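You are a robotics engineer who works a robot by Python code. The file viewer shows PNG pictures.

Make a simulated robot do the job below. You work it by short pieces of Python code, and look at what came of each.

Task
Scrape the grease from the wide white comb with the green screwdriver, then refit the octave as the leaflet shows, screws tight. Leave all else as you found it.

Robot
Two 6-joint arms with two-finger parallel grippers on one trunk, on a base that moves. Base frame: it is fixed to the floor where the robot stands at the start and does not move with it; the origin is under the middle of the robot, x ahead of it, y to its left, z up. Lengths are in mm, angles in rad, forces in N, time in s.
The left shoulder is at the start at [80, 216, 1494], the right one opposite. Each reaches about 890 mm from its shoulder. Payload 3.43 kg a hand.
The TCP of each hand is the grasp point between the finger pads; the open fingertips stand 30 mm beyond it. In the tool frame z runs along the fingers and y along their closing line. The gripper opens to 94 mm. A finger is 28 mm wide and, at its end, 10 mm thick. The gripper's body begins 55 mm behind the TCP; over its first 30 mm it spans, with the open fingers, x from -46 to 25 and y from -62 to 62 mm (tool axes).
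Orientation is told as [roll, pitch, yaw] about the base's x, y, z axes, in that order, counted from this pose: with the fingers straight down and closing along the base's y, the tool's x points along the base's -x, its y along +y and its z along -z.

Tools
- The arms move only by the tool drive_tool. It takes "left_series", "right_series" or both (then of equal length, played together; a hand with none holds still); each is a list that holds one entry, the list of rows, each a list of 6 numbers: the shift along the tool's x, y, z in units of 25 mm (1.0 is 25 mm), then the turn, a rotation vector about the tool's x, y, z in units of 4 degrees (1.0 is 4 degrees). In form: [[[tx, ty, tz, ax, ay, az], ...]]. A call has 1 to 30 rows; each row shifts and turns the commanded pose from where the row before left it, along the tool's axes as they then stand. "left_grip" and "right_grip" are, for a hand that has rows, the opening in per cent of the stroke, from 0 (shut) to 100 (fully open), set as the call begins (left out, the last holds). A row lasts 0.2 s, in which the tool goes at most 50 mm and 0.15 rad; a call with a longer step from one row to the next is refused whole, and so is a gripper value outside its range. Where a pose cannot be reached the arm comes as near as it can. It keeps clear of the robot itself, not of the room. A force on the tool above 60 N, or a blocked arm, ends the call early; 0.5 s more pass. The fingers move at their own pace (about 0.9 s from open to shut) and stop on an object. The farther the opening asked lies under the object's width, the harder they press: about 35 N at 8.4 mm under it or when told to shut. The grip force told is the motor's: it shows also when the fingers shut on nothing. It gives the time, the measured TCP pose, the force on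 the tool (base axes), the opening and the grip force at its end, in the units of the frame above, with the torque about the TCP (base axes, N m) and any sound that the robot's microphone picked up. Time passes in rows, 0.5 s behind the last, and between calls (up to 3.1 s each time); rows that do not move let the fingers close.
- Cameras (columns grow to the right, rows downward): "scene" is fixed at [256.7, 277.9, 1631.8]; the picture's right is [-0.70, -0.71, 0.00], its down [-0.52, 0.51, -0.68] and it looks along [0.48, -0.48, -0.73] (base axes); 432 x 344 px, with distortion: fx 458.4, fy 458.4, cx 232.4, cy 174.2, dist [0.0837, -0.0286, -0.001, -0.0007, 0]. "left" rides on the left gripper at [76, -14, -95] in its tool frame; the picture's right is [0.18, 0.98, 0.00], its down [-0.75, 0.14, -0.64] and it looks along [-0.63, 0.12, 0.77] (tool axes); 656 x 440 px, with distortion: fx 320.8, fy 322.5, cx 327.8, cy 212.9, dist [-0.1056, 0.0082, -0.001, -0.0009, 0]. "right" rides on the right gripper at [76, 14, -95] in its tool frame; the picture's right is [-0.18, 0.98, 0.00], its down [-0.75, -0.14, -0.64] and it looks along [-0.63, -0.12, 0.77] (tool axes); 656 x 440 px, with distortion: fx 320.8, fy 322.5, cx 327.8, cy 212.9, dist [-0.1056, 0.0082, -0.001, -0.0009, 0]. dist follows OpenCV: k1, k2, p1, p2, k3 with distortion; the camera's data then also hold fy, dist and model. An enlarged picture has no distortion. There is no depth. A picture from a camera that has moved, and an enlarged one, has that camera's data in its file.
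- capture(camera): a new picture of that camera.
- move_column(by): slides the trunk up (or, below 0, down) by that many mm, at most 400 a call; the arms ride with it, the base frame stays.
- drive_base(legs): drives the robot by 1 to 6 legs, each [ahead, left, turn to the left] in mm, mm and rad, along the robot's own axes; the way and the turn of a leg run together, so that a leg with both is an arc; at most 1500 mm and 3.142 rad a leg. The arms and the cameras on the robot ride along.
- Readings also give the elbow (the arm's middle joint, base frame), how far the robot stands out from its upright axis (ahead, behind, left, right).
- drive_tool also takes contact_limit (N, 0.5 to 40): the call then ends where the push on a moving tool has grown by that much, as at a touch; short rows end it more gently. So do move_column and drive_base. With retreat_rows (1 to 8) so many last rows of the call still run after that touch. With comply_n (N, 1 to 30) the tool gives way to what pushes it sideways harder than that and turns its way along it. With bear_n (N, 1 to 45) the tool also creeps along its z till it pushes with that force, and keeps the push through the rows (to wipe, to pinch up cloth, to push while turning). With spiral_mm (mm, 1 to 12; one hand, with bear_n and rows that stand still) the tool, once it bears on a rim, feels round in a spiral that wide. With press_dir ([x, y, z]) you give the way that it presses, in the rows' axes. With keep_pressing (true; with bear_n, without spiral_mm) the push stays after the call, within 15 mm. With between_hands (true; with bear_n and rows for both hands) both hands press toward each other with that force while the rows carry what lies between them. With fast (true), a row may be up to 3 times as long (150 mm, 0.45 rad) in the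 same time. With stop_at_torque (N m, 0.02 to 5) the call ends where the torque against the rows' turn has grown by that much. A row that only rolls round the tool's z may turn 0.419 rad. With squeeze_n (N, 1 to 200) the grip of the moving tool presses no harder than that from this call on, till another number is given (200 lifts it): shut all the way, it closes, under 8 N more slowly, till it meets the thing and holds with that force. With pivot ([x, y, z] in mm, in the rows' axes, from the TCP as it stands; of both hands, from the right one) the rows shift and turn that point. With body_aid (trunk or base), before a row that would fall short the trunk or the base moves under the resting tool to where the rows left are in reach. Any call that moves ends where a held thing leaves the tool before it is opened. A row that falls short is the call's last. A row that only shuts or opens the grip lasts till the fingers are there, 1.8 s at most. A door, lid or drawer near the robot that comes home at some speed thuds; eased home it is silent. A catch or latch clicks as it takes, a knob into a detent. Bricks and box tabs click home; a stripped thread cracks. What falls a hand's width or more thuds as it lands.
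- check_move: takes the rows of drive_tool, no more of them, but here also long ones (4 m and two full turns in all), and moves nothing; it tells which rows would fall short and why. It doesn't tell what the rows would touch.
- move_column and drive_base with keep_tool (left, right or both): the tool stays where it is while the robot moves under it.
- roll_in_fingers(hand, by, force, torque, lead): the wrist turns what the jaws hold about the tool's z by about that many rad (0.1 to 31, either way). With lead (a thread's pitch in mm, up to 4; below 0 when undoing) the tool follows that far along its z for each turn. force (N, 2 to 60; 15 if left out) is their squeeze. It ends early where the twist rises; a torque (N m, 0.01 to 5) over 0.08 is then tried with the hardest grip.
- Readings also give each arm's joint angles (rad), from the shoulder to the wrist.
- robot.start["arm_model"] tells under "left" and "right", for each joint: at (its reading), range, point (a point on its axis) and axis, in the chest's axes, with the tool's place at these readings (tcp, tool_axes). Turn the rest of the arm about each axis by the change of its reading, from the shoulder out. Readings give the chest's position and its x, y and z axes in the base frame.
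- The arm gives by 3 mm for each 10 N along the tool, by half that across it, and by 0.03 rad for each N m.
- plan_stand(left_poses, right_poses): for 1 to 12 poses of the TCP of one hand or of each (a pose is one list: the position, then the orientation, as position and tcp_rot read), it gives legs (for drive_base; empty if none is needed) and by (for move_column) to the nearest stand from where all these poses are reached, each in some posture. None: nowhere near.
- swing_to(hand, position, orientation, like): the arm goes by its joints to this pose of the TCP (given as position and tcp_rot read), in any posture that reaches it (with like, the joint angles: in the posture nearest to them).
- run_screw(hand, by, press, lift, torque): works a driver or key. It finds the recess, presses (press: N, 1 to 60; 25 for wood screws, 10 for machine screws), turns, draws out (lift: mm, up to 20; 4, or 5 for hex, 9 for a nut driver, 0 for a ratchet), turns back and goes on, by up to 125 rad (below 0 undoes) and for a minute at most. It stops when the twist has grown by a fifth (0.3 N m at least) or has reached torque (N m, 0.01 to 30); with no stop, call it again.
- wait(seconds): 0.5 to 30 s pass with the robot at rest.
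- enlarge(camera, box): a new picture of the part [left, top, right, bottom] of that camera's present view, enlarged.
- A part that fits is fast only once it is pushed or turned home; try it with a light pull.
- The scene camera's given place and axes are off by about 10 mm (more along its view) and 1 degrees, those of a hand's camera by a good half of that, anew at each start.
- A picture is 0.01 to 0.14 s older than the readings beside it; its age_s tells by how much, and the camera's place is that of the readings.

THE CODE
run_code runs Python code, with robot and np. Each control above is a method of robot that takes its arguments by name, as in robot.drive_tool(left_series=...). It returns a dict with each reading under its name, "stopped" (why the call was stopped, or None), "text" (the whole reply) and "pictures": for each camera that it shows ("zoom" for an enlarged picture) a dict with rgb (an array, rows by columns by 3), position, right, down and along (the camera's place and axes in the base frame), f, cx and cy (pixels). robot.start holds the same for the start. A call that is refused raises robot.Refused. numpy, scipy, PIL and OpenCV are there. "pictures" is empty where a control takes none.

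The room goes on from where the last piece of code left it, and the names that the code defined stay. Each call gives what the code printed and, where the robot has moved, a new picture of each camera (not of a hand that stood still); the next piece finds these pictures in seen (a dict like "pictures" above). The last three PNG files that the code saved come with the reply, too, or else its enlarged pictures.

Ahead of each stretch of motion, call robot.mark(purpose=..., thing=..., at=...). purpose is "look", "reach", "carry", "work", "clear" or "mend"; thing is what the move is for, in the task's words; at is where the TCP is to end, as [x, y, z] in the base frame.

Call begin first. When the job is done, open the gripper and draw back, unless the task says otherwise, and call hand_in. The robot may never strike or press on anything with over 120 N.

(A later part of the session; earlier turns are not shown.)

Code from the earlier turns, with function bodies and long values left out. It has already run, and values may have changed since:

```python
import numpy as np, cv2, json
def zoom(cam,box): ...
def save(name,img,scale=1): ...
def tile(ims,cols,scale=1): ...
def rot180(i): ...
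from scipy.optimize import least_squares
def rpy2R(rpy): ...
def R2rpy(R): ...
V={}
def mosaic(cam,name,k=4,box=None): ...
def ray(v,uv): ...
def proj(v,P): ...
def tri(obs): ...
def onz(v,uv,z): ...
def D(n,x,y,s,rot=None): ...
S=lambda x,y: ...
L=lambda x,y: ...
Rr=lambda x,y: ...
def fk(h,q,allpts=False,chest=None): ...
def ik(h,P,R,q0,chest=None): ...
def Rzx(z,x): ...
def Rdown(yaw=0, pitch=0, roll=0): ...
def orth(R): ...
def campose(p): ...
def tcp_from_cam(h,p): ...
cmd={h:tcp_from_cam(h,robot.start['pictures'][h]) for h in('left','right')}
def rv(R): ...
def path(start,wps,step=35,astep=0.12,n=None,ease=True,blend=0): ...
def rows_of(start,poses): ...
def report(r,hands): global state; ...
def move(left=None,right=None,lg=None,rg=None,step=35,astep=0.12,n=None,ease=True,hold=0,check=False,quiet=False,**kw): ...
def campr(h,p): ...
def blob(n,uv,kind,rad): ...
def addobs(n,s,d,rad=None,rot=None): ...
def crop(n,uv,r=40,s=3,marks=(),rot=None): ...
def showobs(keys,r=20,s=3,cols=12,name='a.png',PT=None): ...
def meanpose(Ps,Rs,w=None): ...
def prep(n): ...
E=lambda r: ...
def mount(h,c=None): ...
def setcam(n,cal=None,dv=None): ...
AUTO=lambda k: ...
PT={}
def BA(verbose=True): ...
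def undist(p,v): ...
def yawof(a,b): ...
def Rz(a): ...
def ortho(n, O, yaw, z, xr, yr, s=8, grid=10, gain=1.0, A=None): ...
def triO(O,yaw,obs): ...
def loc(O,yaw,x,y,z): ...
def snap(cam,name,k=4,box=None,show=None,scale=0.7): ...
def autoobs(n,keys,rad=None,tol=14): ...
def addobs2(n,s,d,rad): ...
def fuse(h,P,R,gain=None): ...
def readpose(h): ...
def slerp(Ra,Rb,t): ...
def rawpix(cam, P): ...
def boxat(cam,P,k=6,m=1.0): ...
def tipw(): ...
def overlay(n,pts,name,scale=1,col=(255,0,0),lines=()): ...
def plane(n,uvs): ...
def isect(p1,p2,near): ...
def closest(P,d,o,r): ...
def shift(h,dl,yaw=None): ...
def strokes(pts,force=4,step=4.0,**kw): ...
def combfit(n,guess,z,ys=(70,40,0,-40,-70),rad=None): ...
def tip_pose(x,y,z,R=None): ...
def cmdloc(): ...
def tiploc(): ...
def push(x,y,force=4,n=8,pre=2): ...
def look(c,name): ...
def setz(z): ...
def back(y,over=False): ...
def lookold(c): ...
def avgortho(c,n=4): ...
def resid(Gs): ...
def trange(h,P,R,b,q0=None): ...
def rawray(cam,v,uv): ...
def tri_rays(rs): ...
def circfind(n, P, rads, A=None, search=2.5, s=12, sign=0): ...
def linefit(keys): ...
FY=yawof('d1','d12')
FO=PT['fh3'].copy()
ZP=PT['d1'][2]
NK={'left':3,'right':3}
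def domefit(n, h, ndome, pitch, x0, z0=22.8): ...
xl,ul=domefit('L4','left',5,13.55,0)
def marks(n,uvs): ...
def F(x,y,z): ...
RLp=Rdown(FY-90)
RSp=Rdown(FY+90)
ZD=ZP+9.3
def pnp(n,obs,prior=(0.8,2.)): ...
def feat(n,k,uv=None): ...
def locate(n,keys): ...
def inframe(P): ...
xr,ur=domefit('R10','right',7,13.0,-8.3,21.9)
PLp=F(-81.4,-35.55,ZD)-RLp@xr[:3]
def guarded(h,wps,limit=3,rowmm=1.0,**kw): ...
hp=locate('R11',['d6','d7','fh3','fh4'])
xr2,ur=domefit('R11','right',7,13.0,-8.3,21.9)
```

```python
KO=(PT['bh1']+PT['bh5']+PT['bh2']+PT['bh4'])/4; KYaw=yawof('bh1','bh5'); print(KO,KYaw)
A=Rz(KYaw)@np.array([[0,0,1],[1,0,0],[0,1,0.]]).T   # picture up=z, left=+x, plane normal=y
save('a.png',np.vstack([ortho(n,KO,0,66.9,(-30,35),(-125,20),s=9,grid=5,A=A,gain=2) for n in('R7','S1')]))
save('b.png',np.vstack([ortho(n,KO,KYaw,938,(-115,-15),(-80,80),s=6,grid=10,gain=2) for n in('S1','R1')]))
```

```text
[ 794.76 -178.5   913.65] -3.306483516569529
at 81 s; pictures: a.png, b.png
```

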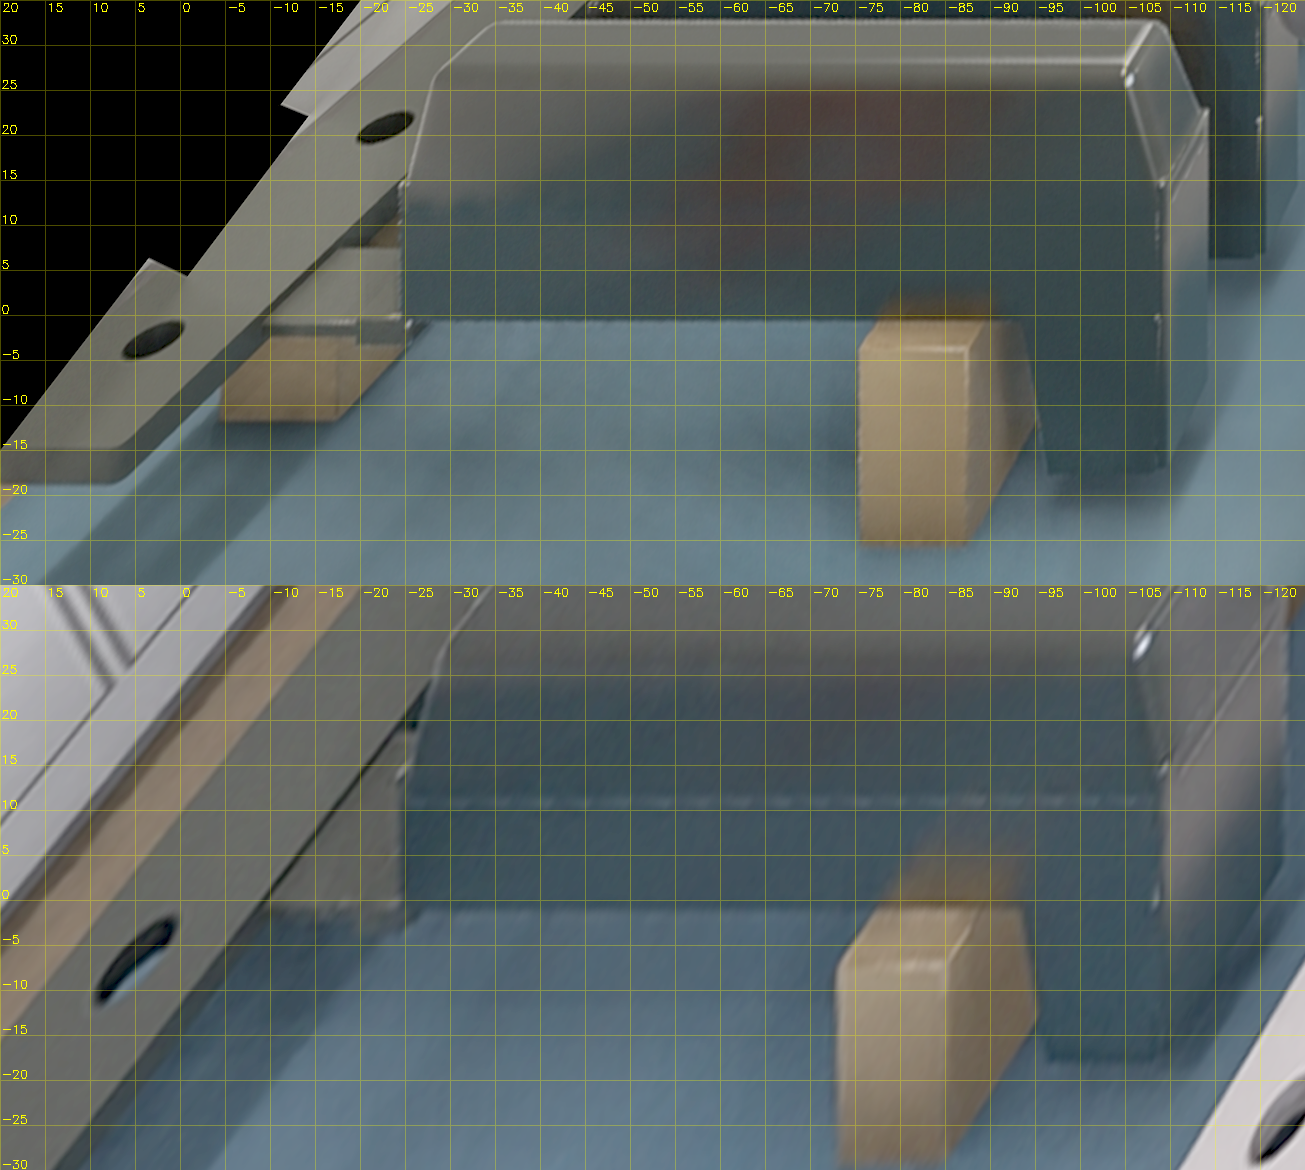

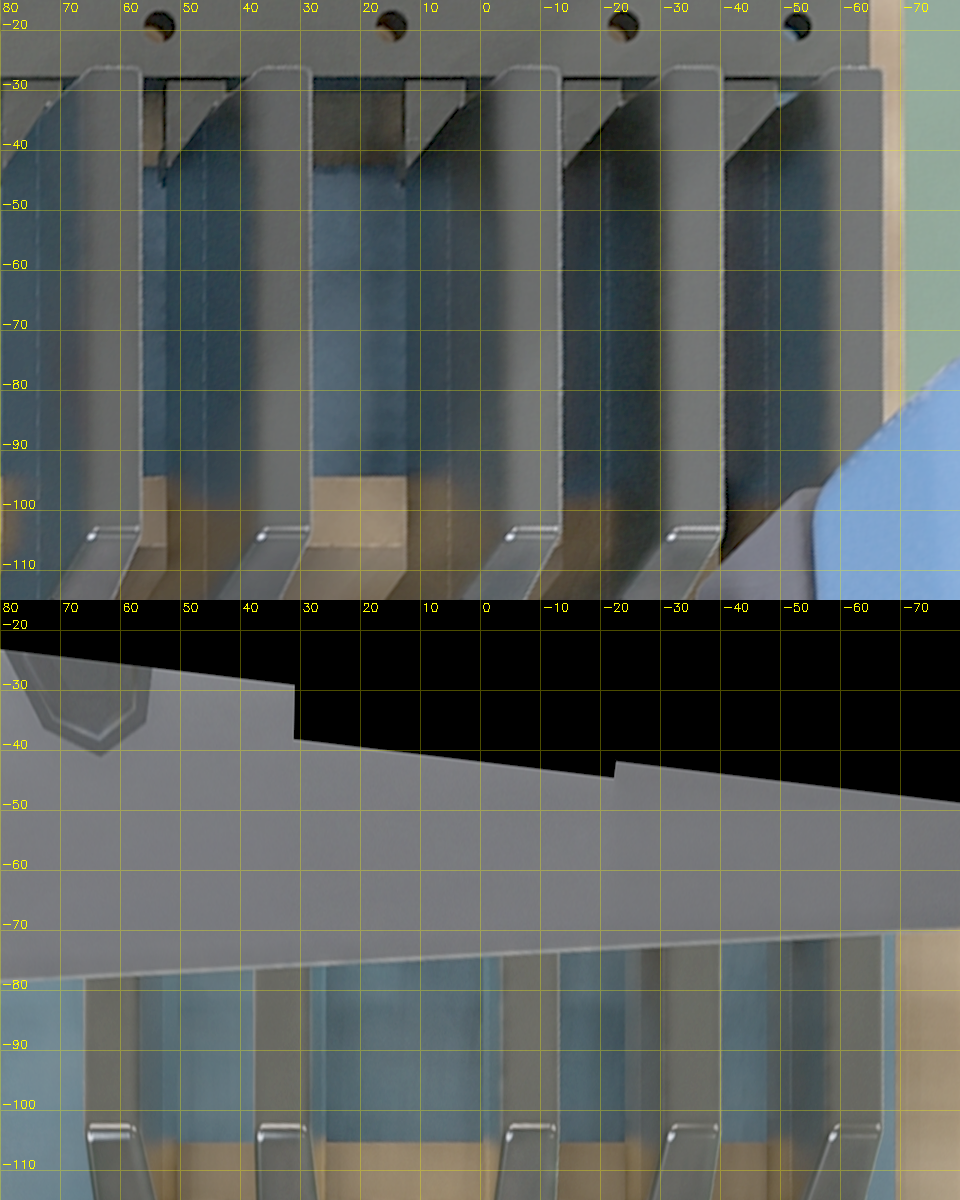

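```python
cmd['right']=(hp[0]+[0,0,-1],cmd['right'][1])
robot.mark(purpose='clear',thing='long contact strip',at=[584,11,1000])
r=move(right=[cmd['right']],n=1,rg=26,quiet=True)
cmd['left']=(cmd['left'][0]+[1.0,0,-0.3],cmd['left'][1])
RK=Rdown(KYaw); PKg=loc(KO,KYaw,-62,-8.3,KO[2]+35)
PSp=F(-81.3,47.4,930.0)-RSp@xl[:3]
wr=[(cmd['right'][0]+[0,0,50],RLp),([660,-110,1015],Rdown(-45)),(PKg+[0,0,52],RK)]
wl=[([630,220,1000],Rdown(66)),(PSp+[0,25,40],RSp),(PSp+[0,0,22],RSp),(PSp+[0,0,8],RSp)]
move(left=wl,right=wr,check=True,step=25)
robot.mark(purpose='carry',thing='short contact strip to its seat on the board',at=[float(x) for x in PSp])
r=move(left=wl,right=wr,step=25)
v=snap('left','L5',4,[60,0,420,280],'a.png',0.7)
v=snap('right','R12',4,[140,40,560,290],'b.png',0.7)
```

```text
18 rows: every row is in reach
  > left joints allow a turn about the tool's z of: [4.712, -1.047]
  > right joints allow a turn about the tool's z of: [2.793, -3.142]
left t=87.1 pos [591.1  86.8 960.7] d_cmd [ 2.91 -0.85  0.06] drot [-0.01 -0.11 -0.17] F [0.6, -0.4, 0.0] M [-0.01, 0.0, -0.02] gap 17.2 grip 12.2 q [-0.333, 0.11, 0.0, 1.665, -0.002, -1.775, 1.843] chest z 1494.1
right t=87.1 pos [ 729.6 -184.3 1000. ] d_cmd [-2.78 -1.09 -0.65] drot [-0.23 -0.04 -0.48] F [0.5, -0.1, 0.1] M [-0.01, -0.01, 0.01] gap 24.2 grip 0.2 q [-0.065, 0.464, 0.0, 1.281, -0.005, -1.744, 0.127] chest z 1494.1
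left cam-cmd [ 0.4  -1.57  1.47] [ 0.1  -0.18 -0.14] | read-cmd [ 2.91 -0.85  0.06] [-0.01 -0.11 -0.17] | fk-cmd [ 0.82 -0.49  0.8 ] [ 0.1  -0.06 -0.15]
right cam-cmd [-3.33 -0.55 -1.7 ] [-0.3  -0.12 -0.3 ] | read-cmd [-2.78 -1.09 -0.65] [-0.23 -0.04 -0.48] | fk-cmd [-3.22  0.32 -0.25] [-0.29 -0.09 -0.3 ]
at 87 s; pictures: scene, right, left, a.png, b.png
```

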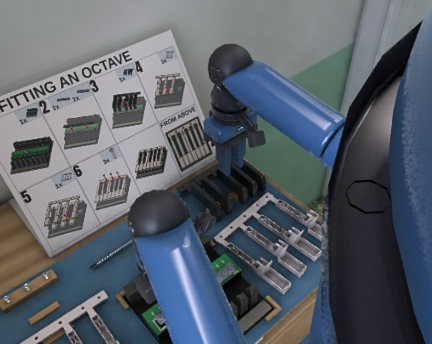

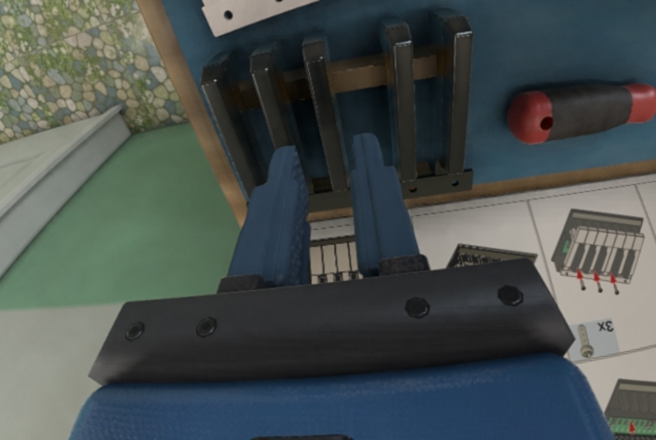

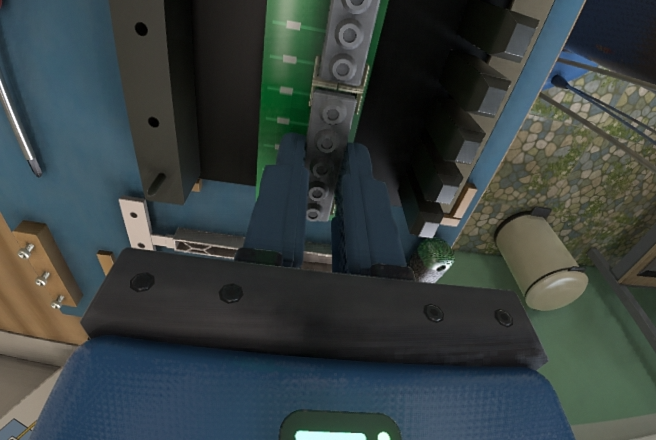

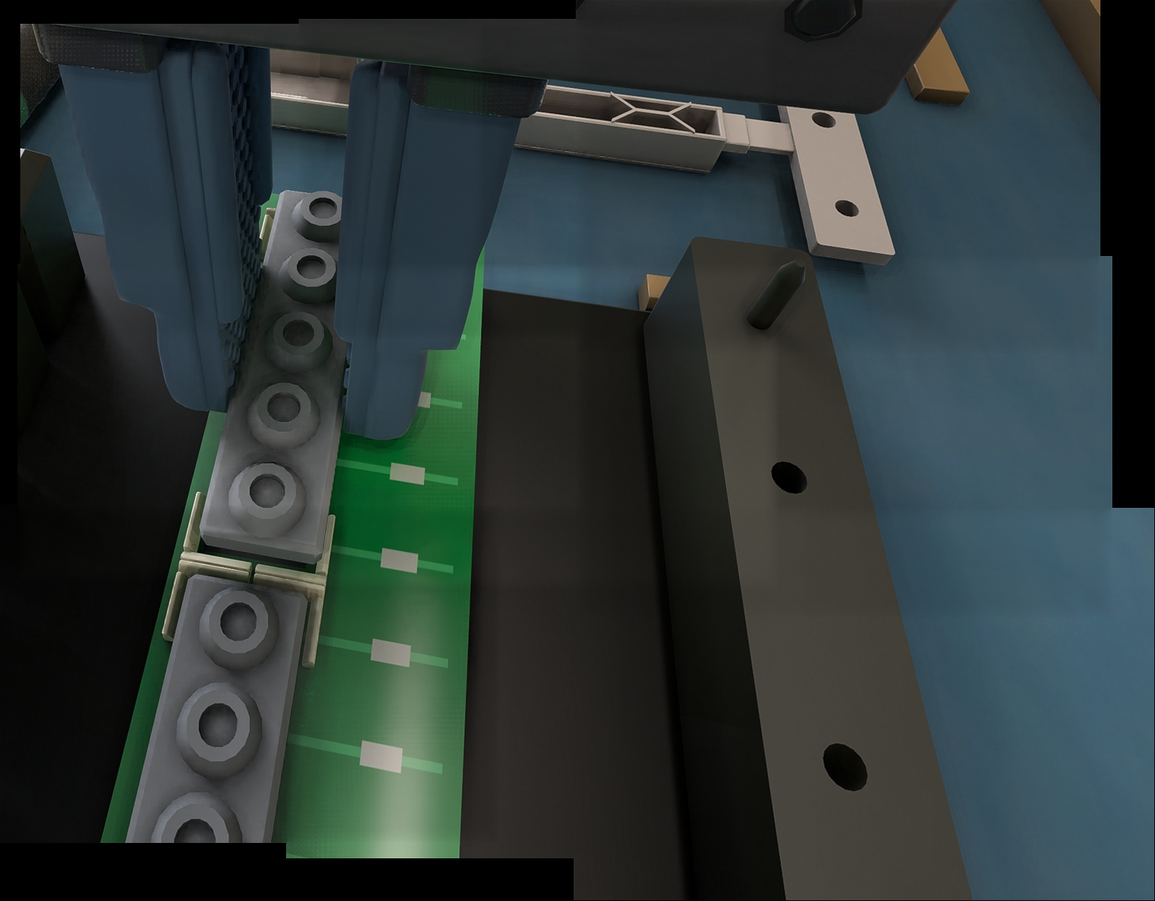

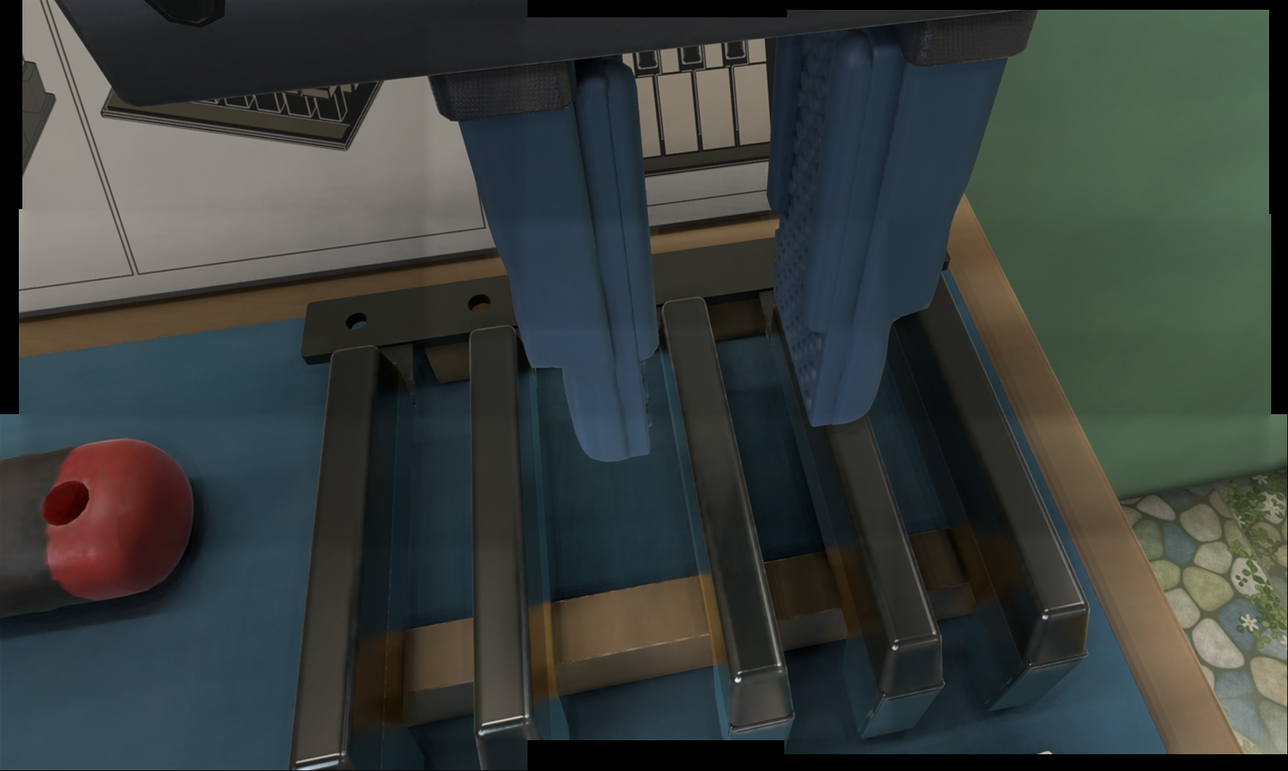

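```python
hp=locate('L5',['d4','d5','d6','d7','fh2','fh3'])
xl,ul=domefit('L5','left',5,13.55,1.3,22.6)
print('strip centre in frame',inframe(hp[0]+hp[1]@xl[:3]),'axis',Rz(-FY)@hp[1]@[1,xl[3],xl[4]]*100)
for y in (3,-10): print(inframe(circfind('L5',F(-81.3,y,930),[2.55,4.15])[1]))
save('a.png',ortho('L5',FO,FY,ZP,(-98,-62),(-10,40),s=20,grid=2))
```

```text
L5 pnp res {'d4': 0.1, 'd5': 0.2, 'd6': 0.1, 'd7': 0.5, 'fh2': 0.2, 'fh3': 0.3} hand-cmd [ 1.32 -1.44  0.2 ] [-0.01 -0.18 -0.25]
L5 pnp res {'d4': 0.2, 'd5': 0.3, 'd6': 0.1, 'd7': 0.4, 'fh2': 0.2, 'fh3': 0.3} hand-cmd [ 1.31 -1.43  0.15] [ 0.01 -0.2  -0.25]
L5 centre in tool [ 1.28 -0.07 22.67] yaw -0.04 pitch -0.0 res 0.07
strip centre in frame [-79.81  46.08 938.12] axis [  -0.37 -100.     -0.03]
[-81.13   2.94 930.  ]
[-81.16 -10.05 930.  ]
at 87 s; pictures: a.png
```

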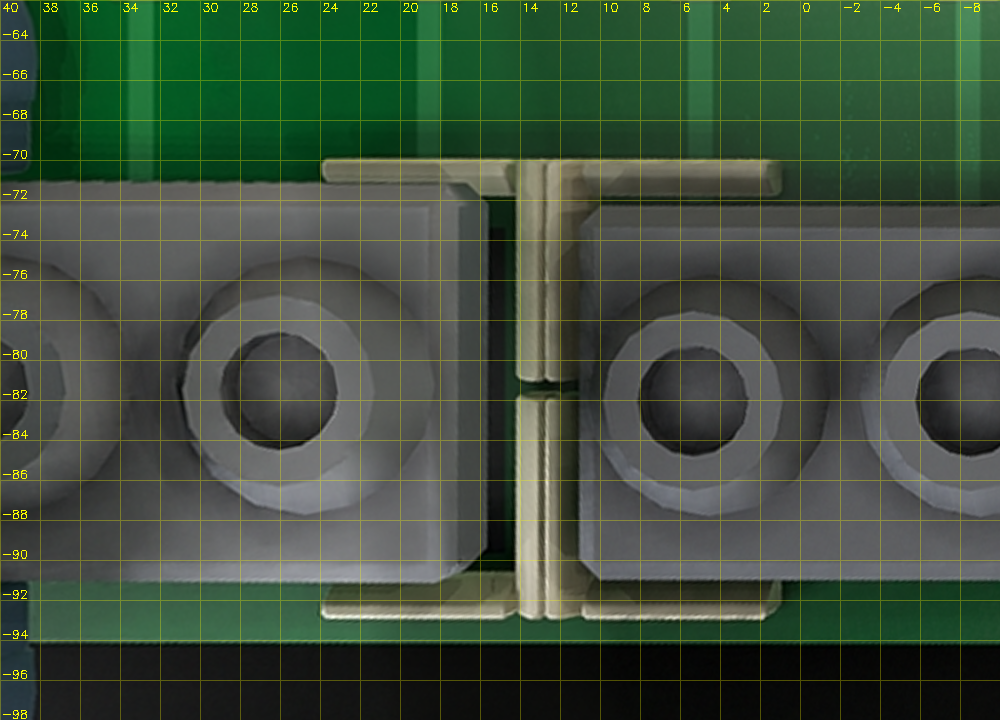

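```python
cmd['left']=hp; NK['left']=3
PSp=F(-81.15,47.5,930.0)-RSp@xl[:3]
r=move(left=[(PSp+[0,0,5.5],RSp),(PSp+[0,0,1.0],RSp)],n=6,ease=False,quiet=True); print(r['left_wrist_force'],r['text'].split('\n')[-1])
r=move(left=[cmd['left']],n=5,bear_n=4)
v=snap('left','L6',5,[130,0,400,250],'a.png',0.8)
hp=locate('L6',['d4','d5','d6','d7','fh2','fh3'])
xl2,ul=domefit('L6','left',5,13.55,1.3,22.6)
print('strip centre in frame',inframe(hp[0]+hp[1]@xl2[:3]),'axis',Rz(-FY)@hp[1]@[1,xl2[3],xl2[4]]*100)
```

```text
[0.3, -1.3, 1.4] chest axes: [[1.0, 0.0, -0.0002], [0.0, 1.0, 0.0001], [0.0002, -0.0001, 1.0]]
  > left joints allow a turn about the tool's z of: [4.712, -1.047]
  > heard: snap
left t=89.9 pos [587.9  88.4 952. ] d_cmd [-0.41  0.68 -1.67] drot [-0.07 -0.17  0.29] F [-1.4, 0.8, 3.2] M [-0.05, 0.04, -0.01] gap 17.2 grip 12.7 q [-0.33, 0.103, 0.0, 1.646, 0.0, -1.747, 1.848] chest z 1494.1
left cam-cmd [-0.3   0.73 -0.59] [ 0.01 -0.16  0.35] | read-cmd [-0.41  0.68 -1.67] [-0.07 -0.17  0.29] | fk-cmd [-0.83  0.55 -1.06] [-0.04 -0.13  0.29]
L6 pnp res {'d4': 0.2, 'd5': 0.2, 'd6': 0.0, 'd7': 0.5, 'fh2': 0.4, 'fh3': 0.5} hand-cmd [ 0.01  0.25 -1.49] [-0.27 -0.21  0.24]
L6 pnp res {'d4': 0.2, 'd5': 0.2, 'd6': 0.0, 'd7': 0.5, 'fh2': 0.5, 'fh3': 0.6} hand-cmd [ 0.    0.25 -1.49] [-0.27 -0.22  0.24]
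L6 centre in tool [ 1.29 -0.03 22.65] yaw -0.05 pitch -0.03 res 0.08
strip centre in frame [-81.1   47.65 929.54] axis [   0.51 -100.      0.51]
at 90 s; pictures: scene, left, a.png
```

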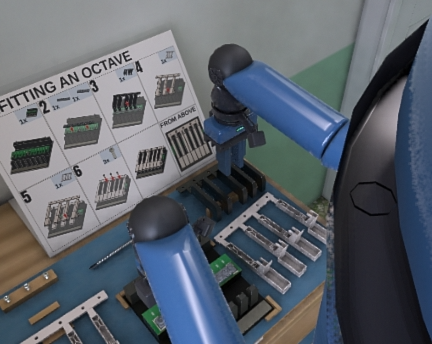

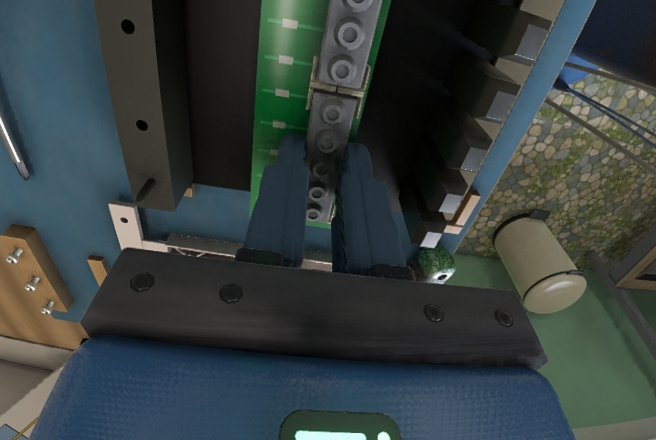

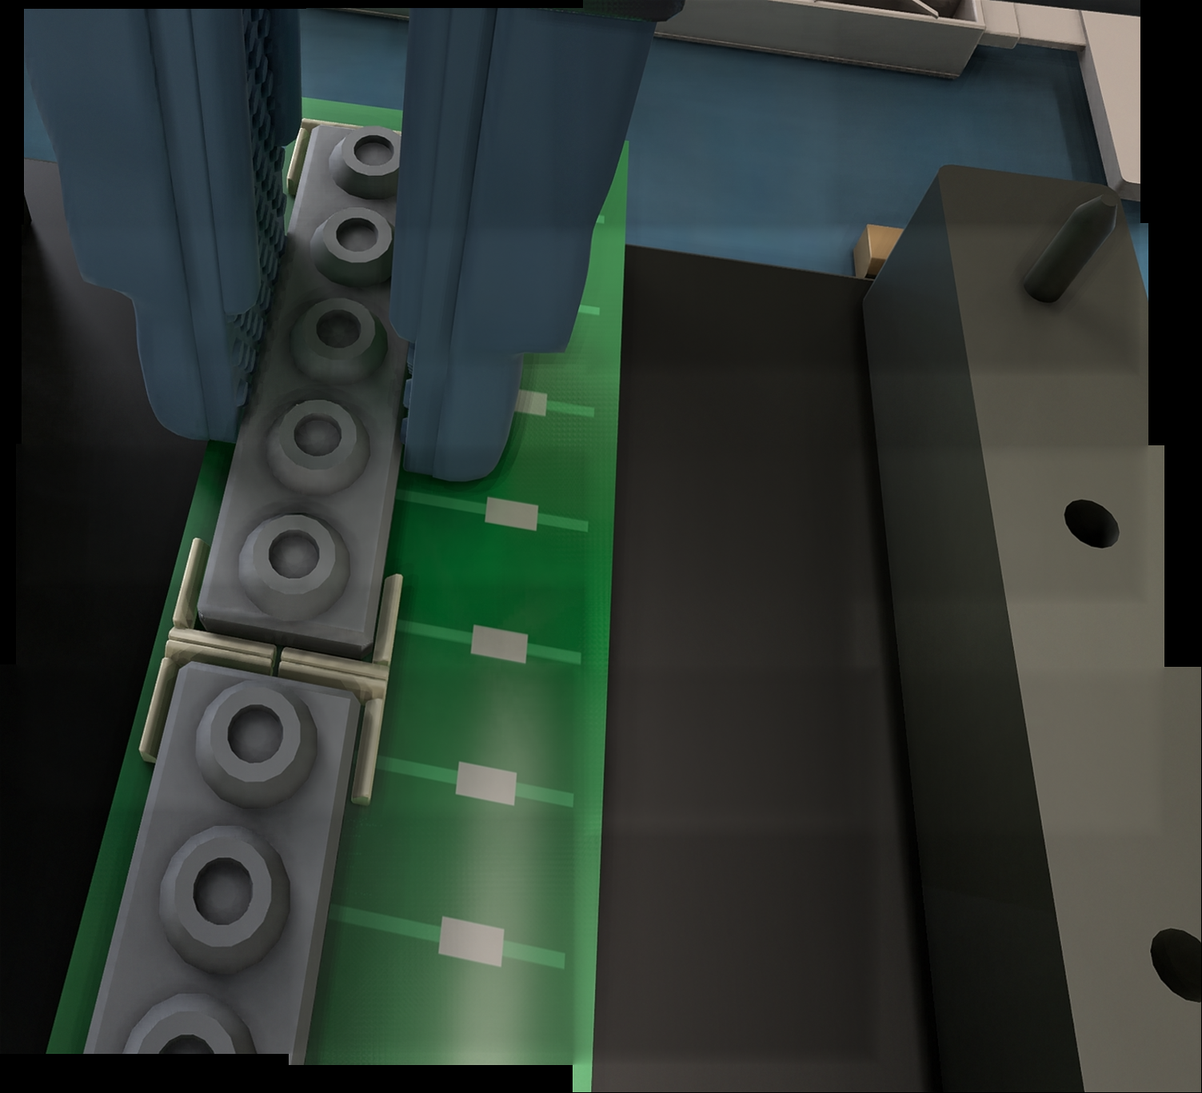

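```python
cmd['left']=(hp[0]+[0,0,-0.8],E([0,0,np.radians(0.2)])@cmd['left'][1])
robot.mark(purpose='clear',thing='short contact strip',at=[640,232,1005])
r=move(left=[cmd['left']],n=1,lg=26,quiet=True)
obs={k:feat('R12',k) for k in('bh1','bh2')}; hp=pnp('R12',obs,prior=(0.6,1.2))
cmd['right']=hp; NK['right']=2
save('a.png',ortho('R12',KO,KYaw,KO[2]+26.5,(-115,-15),(-80,80),s=9,grid=5,gain=2))
NY=yawof('nh2','nh5'); NO=PT['nh3'].copy(); print(NO,NY)
```

```text
R12 pnp res {'bh1': 0.2, 'bh2': 0.2} hand-cmd [-2.48 -0.48 -0.09] [-0.25 -0.1  -0.39]
[716.39 225.65 902.99] -4.77317343607507
at 91 s; pictures: scene, left, a.png
```

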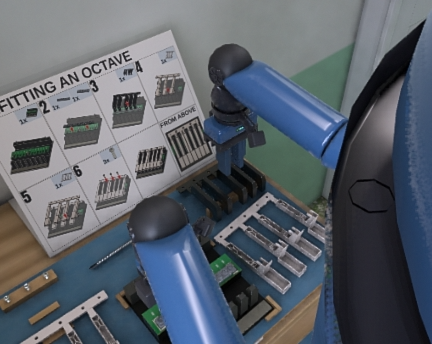

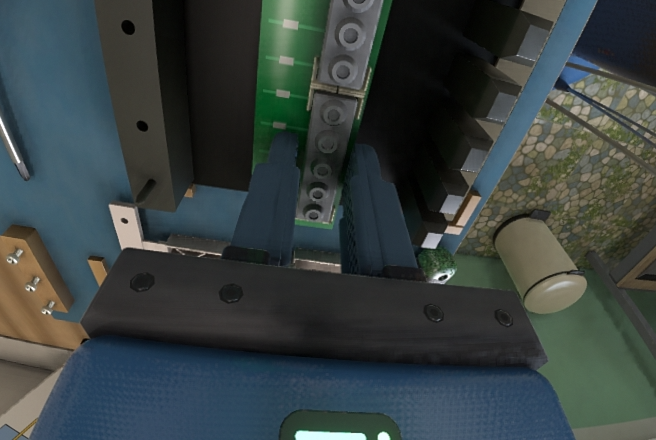

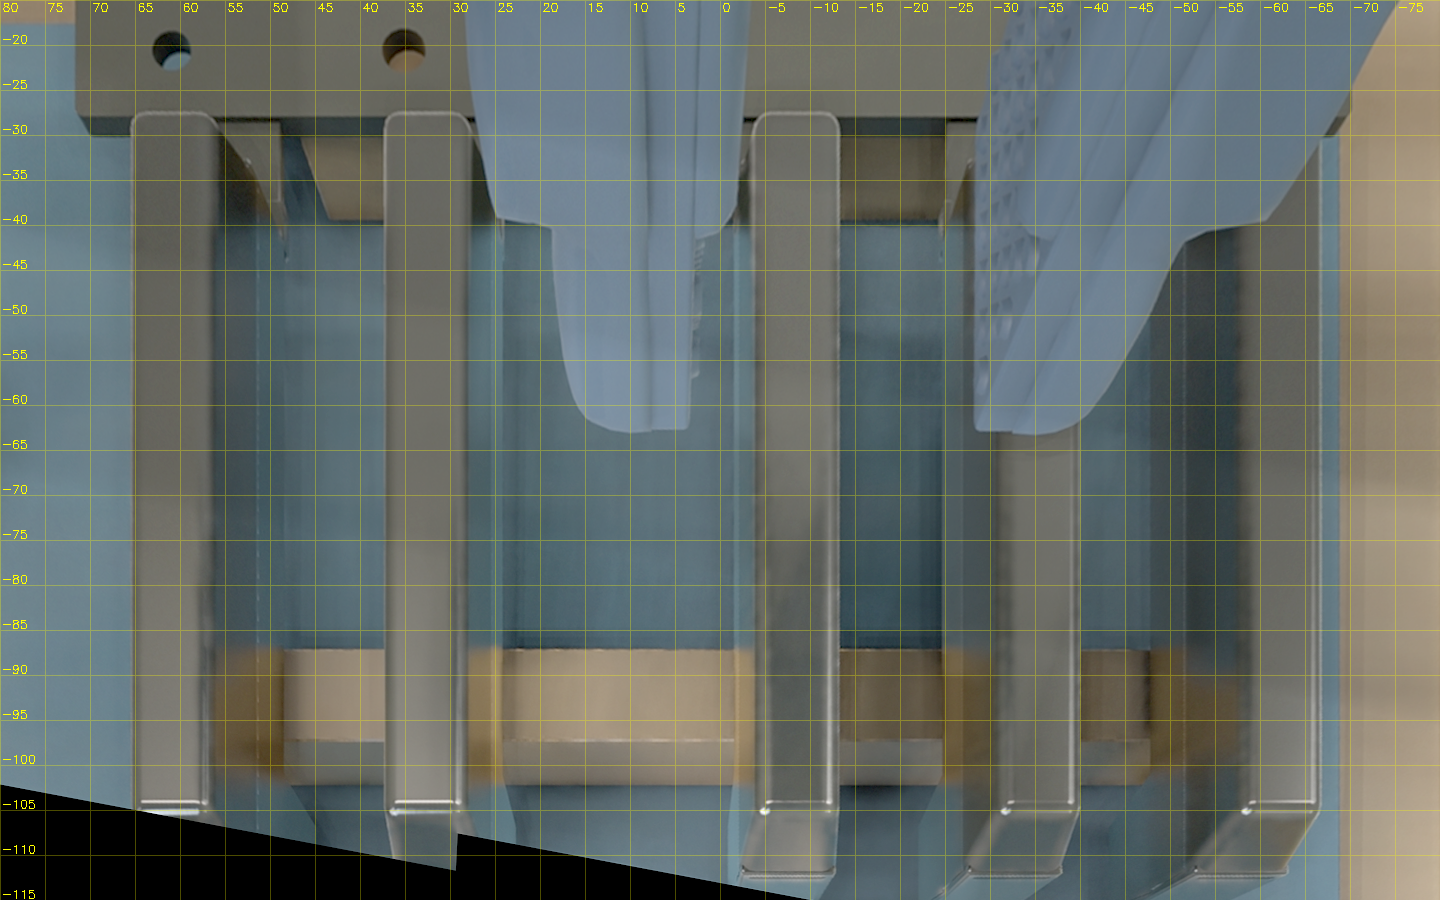

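```python
PKg=loc(KO,KYaw,-62,-8.4,KO[2]+35)
RN=Rdown(NY); PNg=loc(NO,NY,-70,-4.6,922.8)
wl=[(cmd['left'][0]+[0,0,50],RSp),([610,170,1010],Rdown(40)),(PNg+[0,0,80],RN)]
wr=[(PKg+[0,0,40],RK),(PKg,RK)]
move(left=wl,right=wr,check=True)
robot.mark(purpose='reach',thing='black comb',at=[float(x) for x in PKg])
r=move(left=wl,right=wr,rg=17)
r=move(right=[cmd['right']],n=1,rg=0,squeeze_n=200)
v=snap('right','R13',4,[140,0,560,290],'a.png',0.7)
v=snap('left','L7',4,[0,0,480,270],'b.png',0.65)
```

```text
17 rows: every row is in reach
  > left joints allow a turn about the tool's z of: [2.793, -2.967]
  > right joints allow a turn about the tool's z of: [2.793, -3.142]
left t=94.6 pos [ 646.3  227.7 1002.7] d_cmd [ 0.05  0.81 -0.1 ] drot [-0.1   0.24  0.25] F [0.1, -0.2, 0.4] M [0.01, -0.02, -0.01] gap 24.3 grip 0.1 q [0.028, 0.222, 0.0, 1.649, 0.002, -1.874, -0.106] chest z 1494.1
right t=94.6 pos [ 733.8 -182.5  949.7] d_cmd [1.43 0.81 1.05] drot [0.07 0.28 0.1 ] F [-0.1, 0.4, 0.7] M [0.0, 0.02, 0.0] gap 16.1 grip 0.1 q [-0.063, 0.485, 0.0, 1.089, 0.002, -1.578, 0.119] chest z 1494.1
  > right joints allow a turn about the tool's z of: [2.793, -3.142]
right t=95.1 pos [ 732.9 -182.1  948.8] d_cmd [0.53 1.21 0.15] drot [0.07 0.28 0.1 ] F [0.0, -0.1, -0.3] M [-0.01, 0.01, -0.05] gap 11.0 grip 34.6 q [-0.063, 0.485, 0.0, 1.087, 0.002, -1.578, 0.12] chest z 1494.2
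right cam-cmd [ 0.28  0.64 -0.3 ] [0.09 0.25 0.03] | read-cmd [0.53 1.21 0.15] [0.07 0.28 0.1 ] | fk-cmd [0.17 0.92 0.79] [0.09 0.34 0.04]
left cam-cmd [-2.06  0.49 -0.83] [-0.    0.24  0.19] | read-cmd [-0.15  0.71 -0.1 ] [-0.1   0.24  0.25] | fk-cmd [-1.29  0.13 -0.07] [-0.    0.15  0.25]
at 95 s; pictures: scene, right, left, a.png, b.png
```

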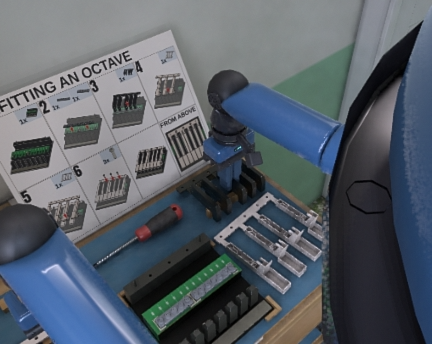

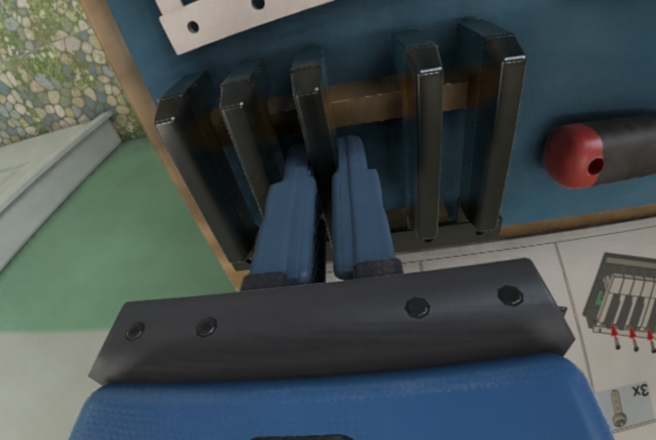

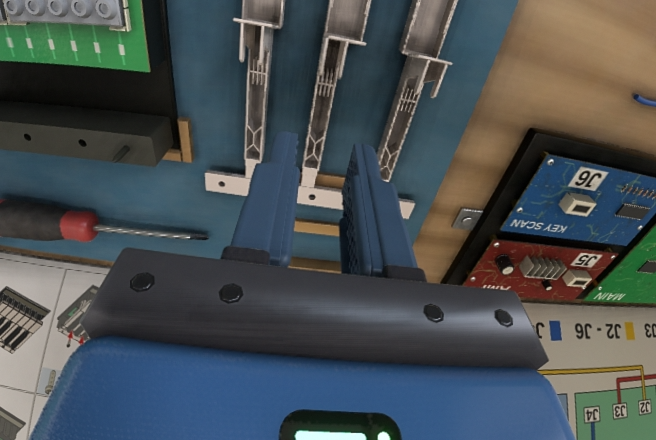

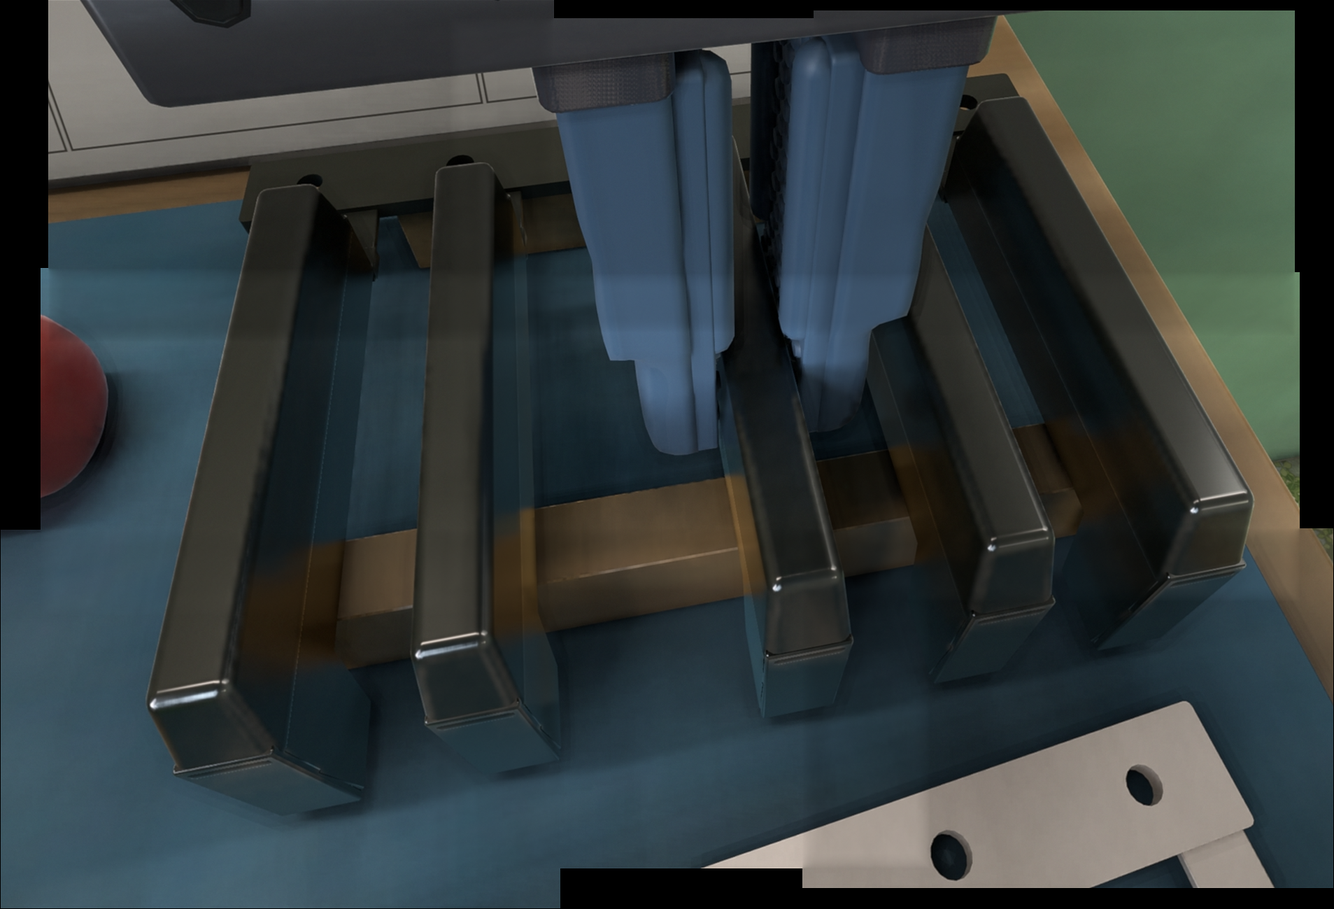

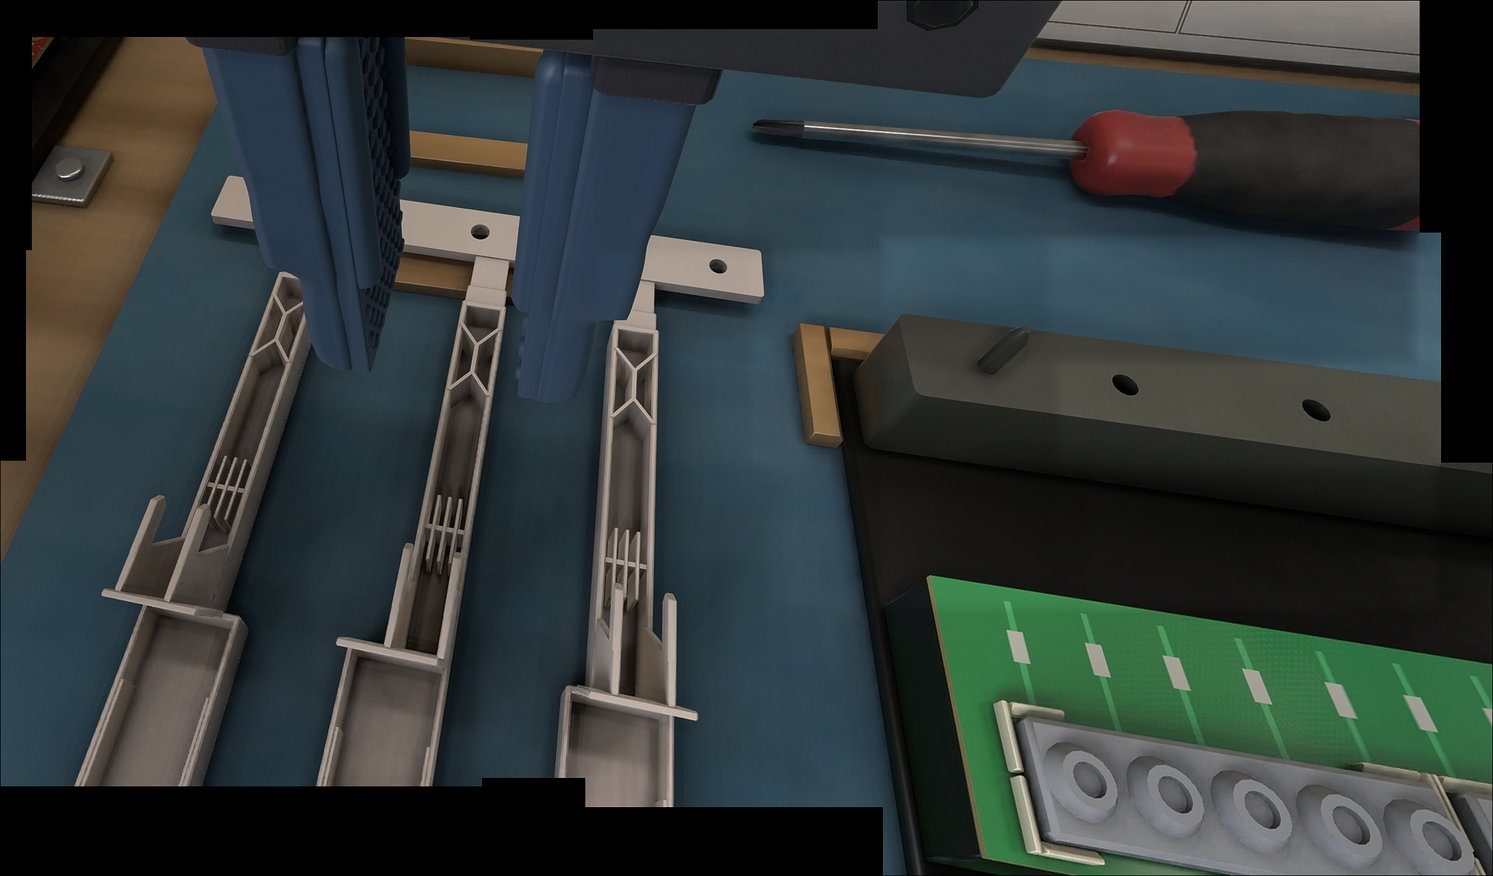

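```python
locate('L7',['d1','d2','d3','d4','d5','d6','fh2','fh3','nh3','nh5'])
fuse('left',*V['L7']['hand'],gain=0.8)
v=snap('scene','S12',6,[115,150,275,335]); save('a.png',v['rgb'],1.2)
for k in('bh1','bh2','bh3'):
    p=loc(KO,KYaw,0,{'bh1':70,'bh2':40,'bh3':0}[k],KO[2]); print(k,circfind('S12',p,[2.5 if k=='bh1' else 2.8],sign=1)[1]-circfind('S1',p,[2.5 if k=='bh1' else 2.8],sign=1)[1])
for y in (74.6,47.5,20.4,3,-36,-75): print(inframe(circfind('S12',F(-81.3,y,930),[2.55,4.15])[1]))
fuse('right',*V['R13']['hand0'],gain=0.6)
hp=cmd['right']; KT=(hp[1].T@(KO-hp[0]),hp[1].T@Rz(KYaw)); print(KT[0])
def hand_for(T,O,Rw):
    R=Rw@T[1].T; return (np.array(O)-R@T[0],R)
hov=hand_for(KT,F(0,0,954.5),Rz(FY)); print(hov[0])
wr=[(PKg+[0,0,62],RK),(hov[0]+[8,-20,22],hov[1]),(hov[0]+[0,0,15],hov[1]),hov]
move(right=wr,check=True,step=25)
```

```text
L7 pnp res {'d1': 0.2, 'd2': 0.0, 'd3': 0.2, 'd4': 0.1, 'd5': 0.2, 'd6': 0.4, 'fh2': 0.1, 'fh3': 0.1, 'nh3': 0.2, 'nh5': 0.1} hand-cmd [-1.04  0.43 -1.17] [-0.08  0.25  0.29]
L7 pnp res {'d1': 0.2, 'd2': 0.0, 'd3': 0.2, 'd4': 0.1, 'd5': 0.2, 'd6': 0.4, 'fh2': 0.1, 'fh3': 0.1, 'nh3': 0.1, 'nh5': 0.1} hand-cmd [-1.03  0.43 -1.17] [-0.07  0.26  0.29]
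bh1 [0.3  0.91 0.  ]
bh2 [0.35 0.9  0.  ]
bh3 [0.29 0.9  0.  ]
[-81.34  74.56 930.  ]
[-81.16  47.58 930.  ]
[-81.03  20.61 930.  ]
[-81.16   3.12 930.  ]
[-81.19 -35.95 930.  ]
[-81.23 -74.97 930.  ]
[-61.89   7.76  34.79]
[604.44  30.08 989.45]
16 rows: every row is in reach
at 95 s; pictures: scene, a.png
```

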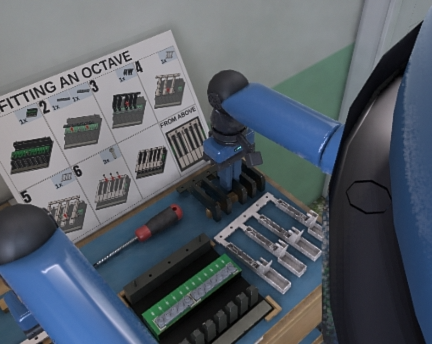

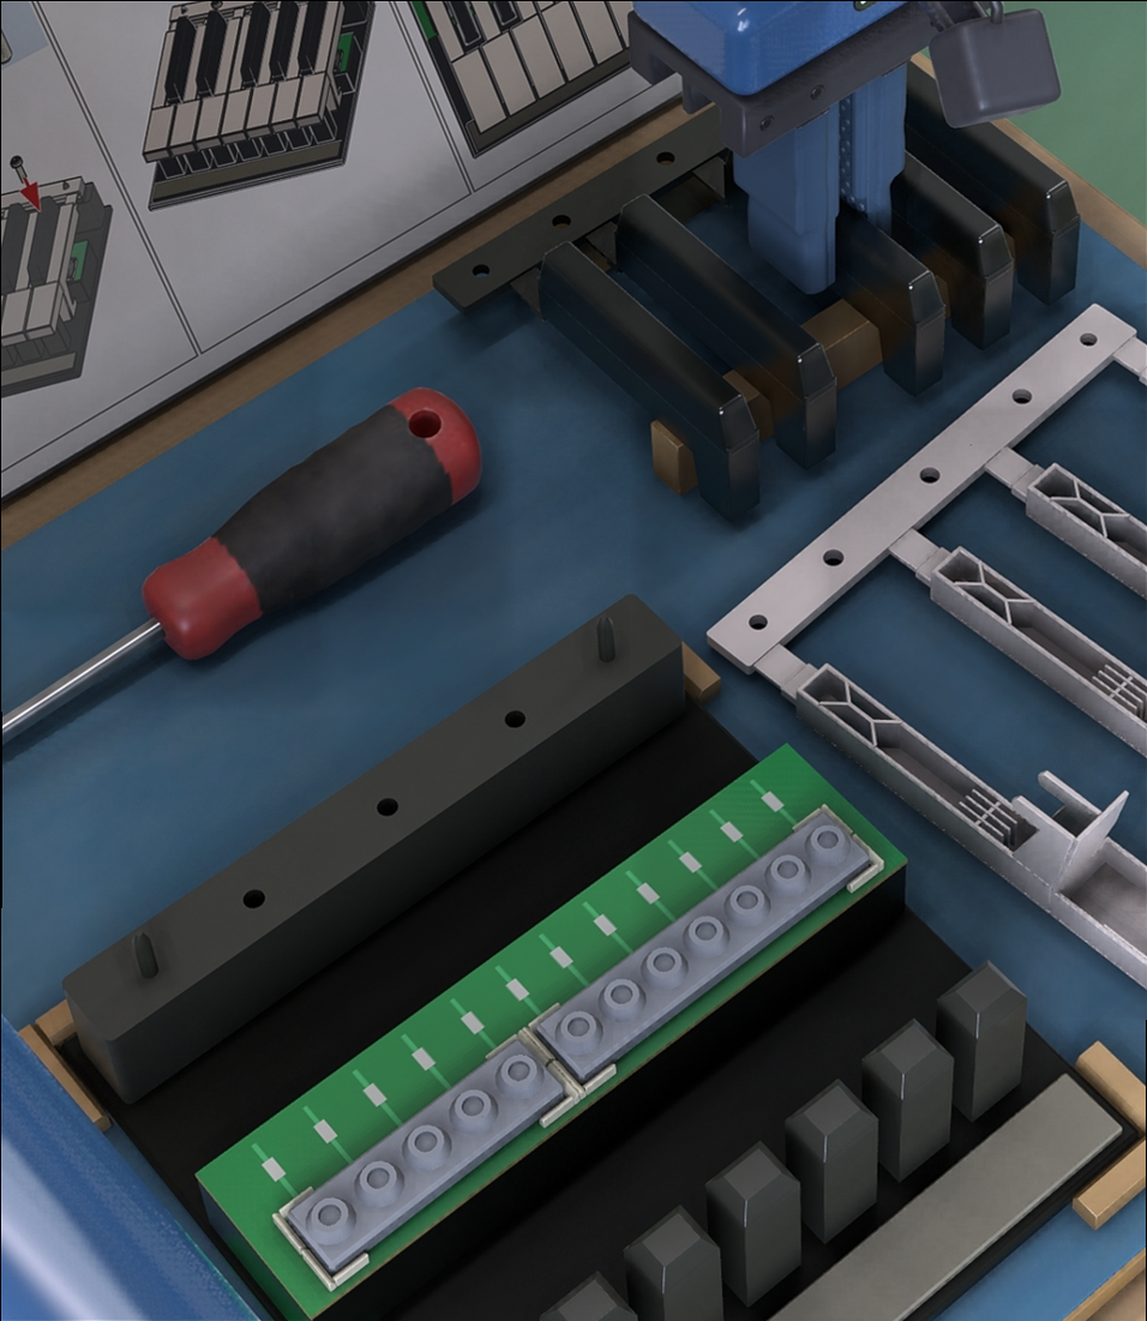

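```python
hp=cmd['right']; KT=(hp[1].T@(KO+[0.3,0.9,0]-hp[0]),hp[1].T@Rz(KYaw)); KT[0][1]=8.5
hov=hand_for(KT,F(0,0,954.5),Rz(FY))
wr=[(cmd['right'][0]+[0,0,62],RK),(hov[0]+[8,-20,22],hov[1]),(hov[0]+[0,0,15],hov[1]),hov]
robot.mark(purpose='carry',thing='black comb onto the pins',at=[float(x) for x in hov[0]-[0,0,23.7]])
r=move(right=wr,step=25)
v=snap('scene','S13',6,[110,215,240,335]); save('a.png',v['rgb'],1.5)
v=snap('right','R14',4,[100,0,600,290],'b.png',0.62)
v=snap('left','L8',5,[0,0,200,200],'c.png',0.9)
```

```text
> right joints allow a turn about the tool's z of: [2.269, -3.491]
right t=98.7 pos [605.1  28.  988.9] d_cmd [ 0.95 -1.36 -0.55] drot [ 0.01 -0.05  0.07] F [0.7, 0.2, -0.7] M [0.01, -0.01, 0.02] gap 10.8 grip 35.2 q [-0.56, 0.297, 0.0, 1.506, 0.002, -1.803, 0.618] chest z 1494.1
right cam-cmd [ 1.47 -0.61  0.56] [ 0.04 -0.12  0.08] | read-cmd [ 0.95 -1.36 -0.55] [ 0.01 -0.05  0.07] | fk-cmd [ 0.41 -0.84  1.23] [ 0.04 -0.11 -0.03]
left cam-cmd [-1.17 -0.03  0.09] [ 0.07  0.05 -0.03] | read-cmd [0.77 0.16 0.73] [-0.04  0.03  0.13] | fk-cmd [-0.17 -0.42  0.77] [ 0.05 -0.05  0.01]
at 99 s; pictures: scene, right, a.png, b.png, c.png
```

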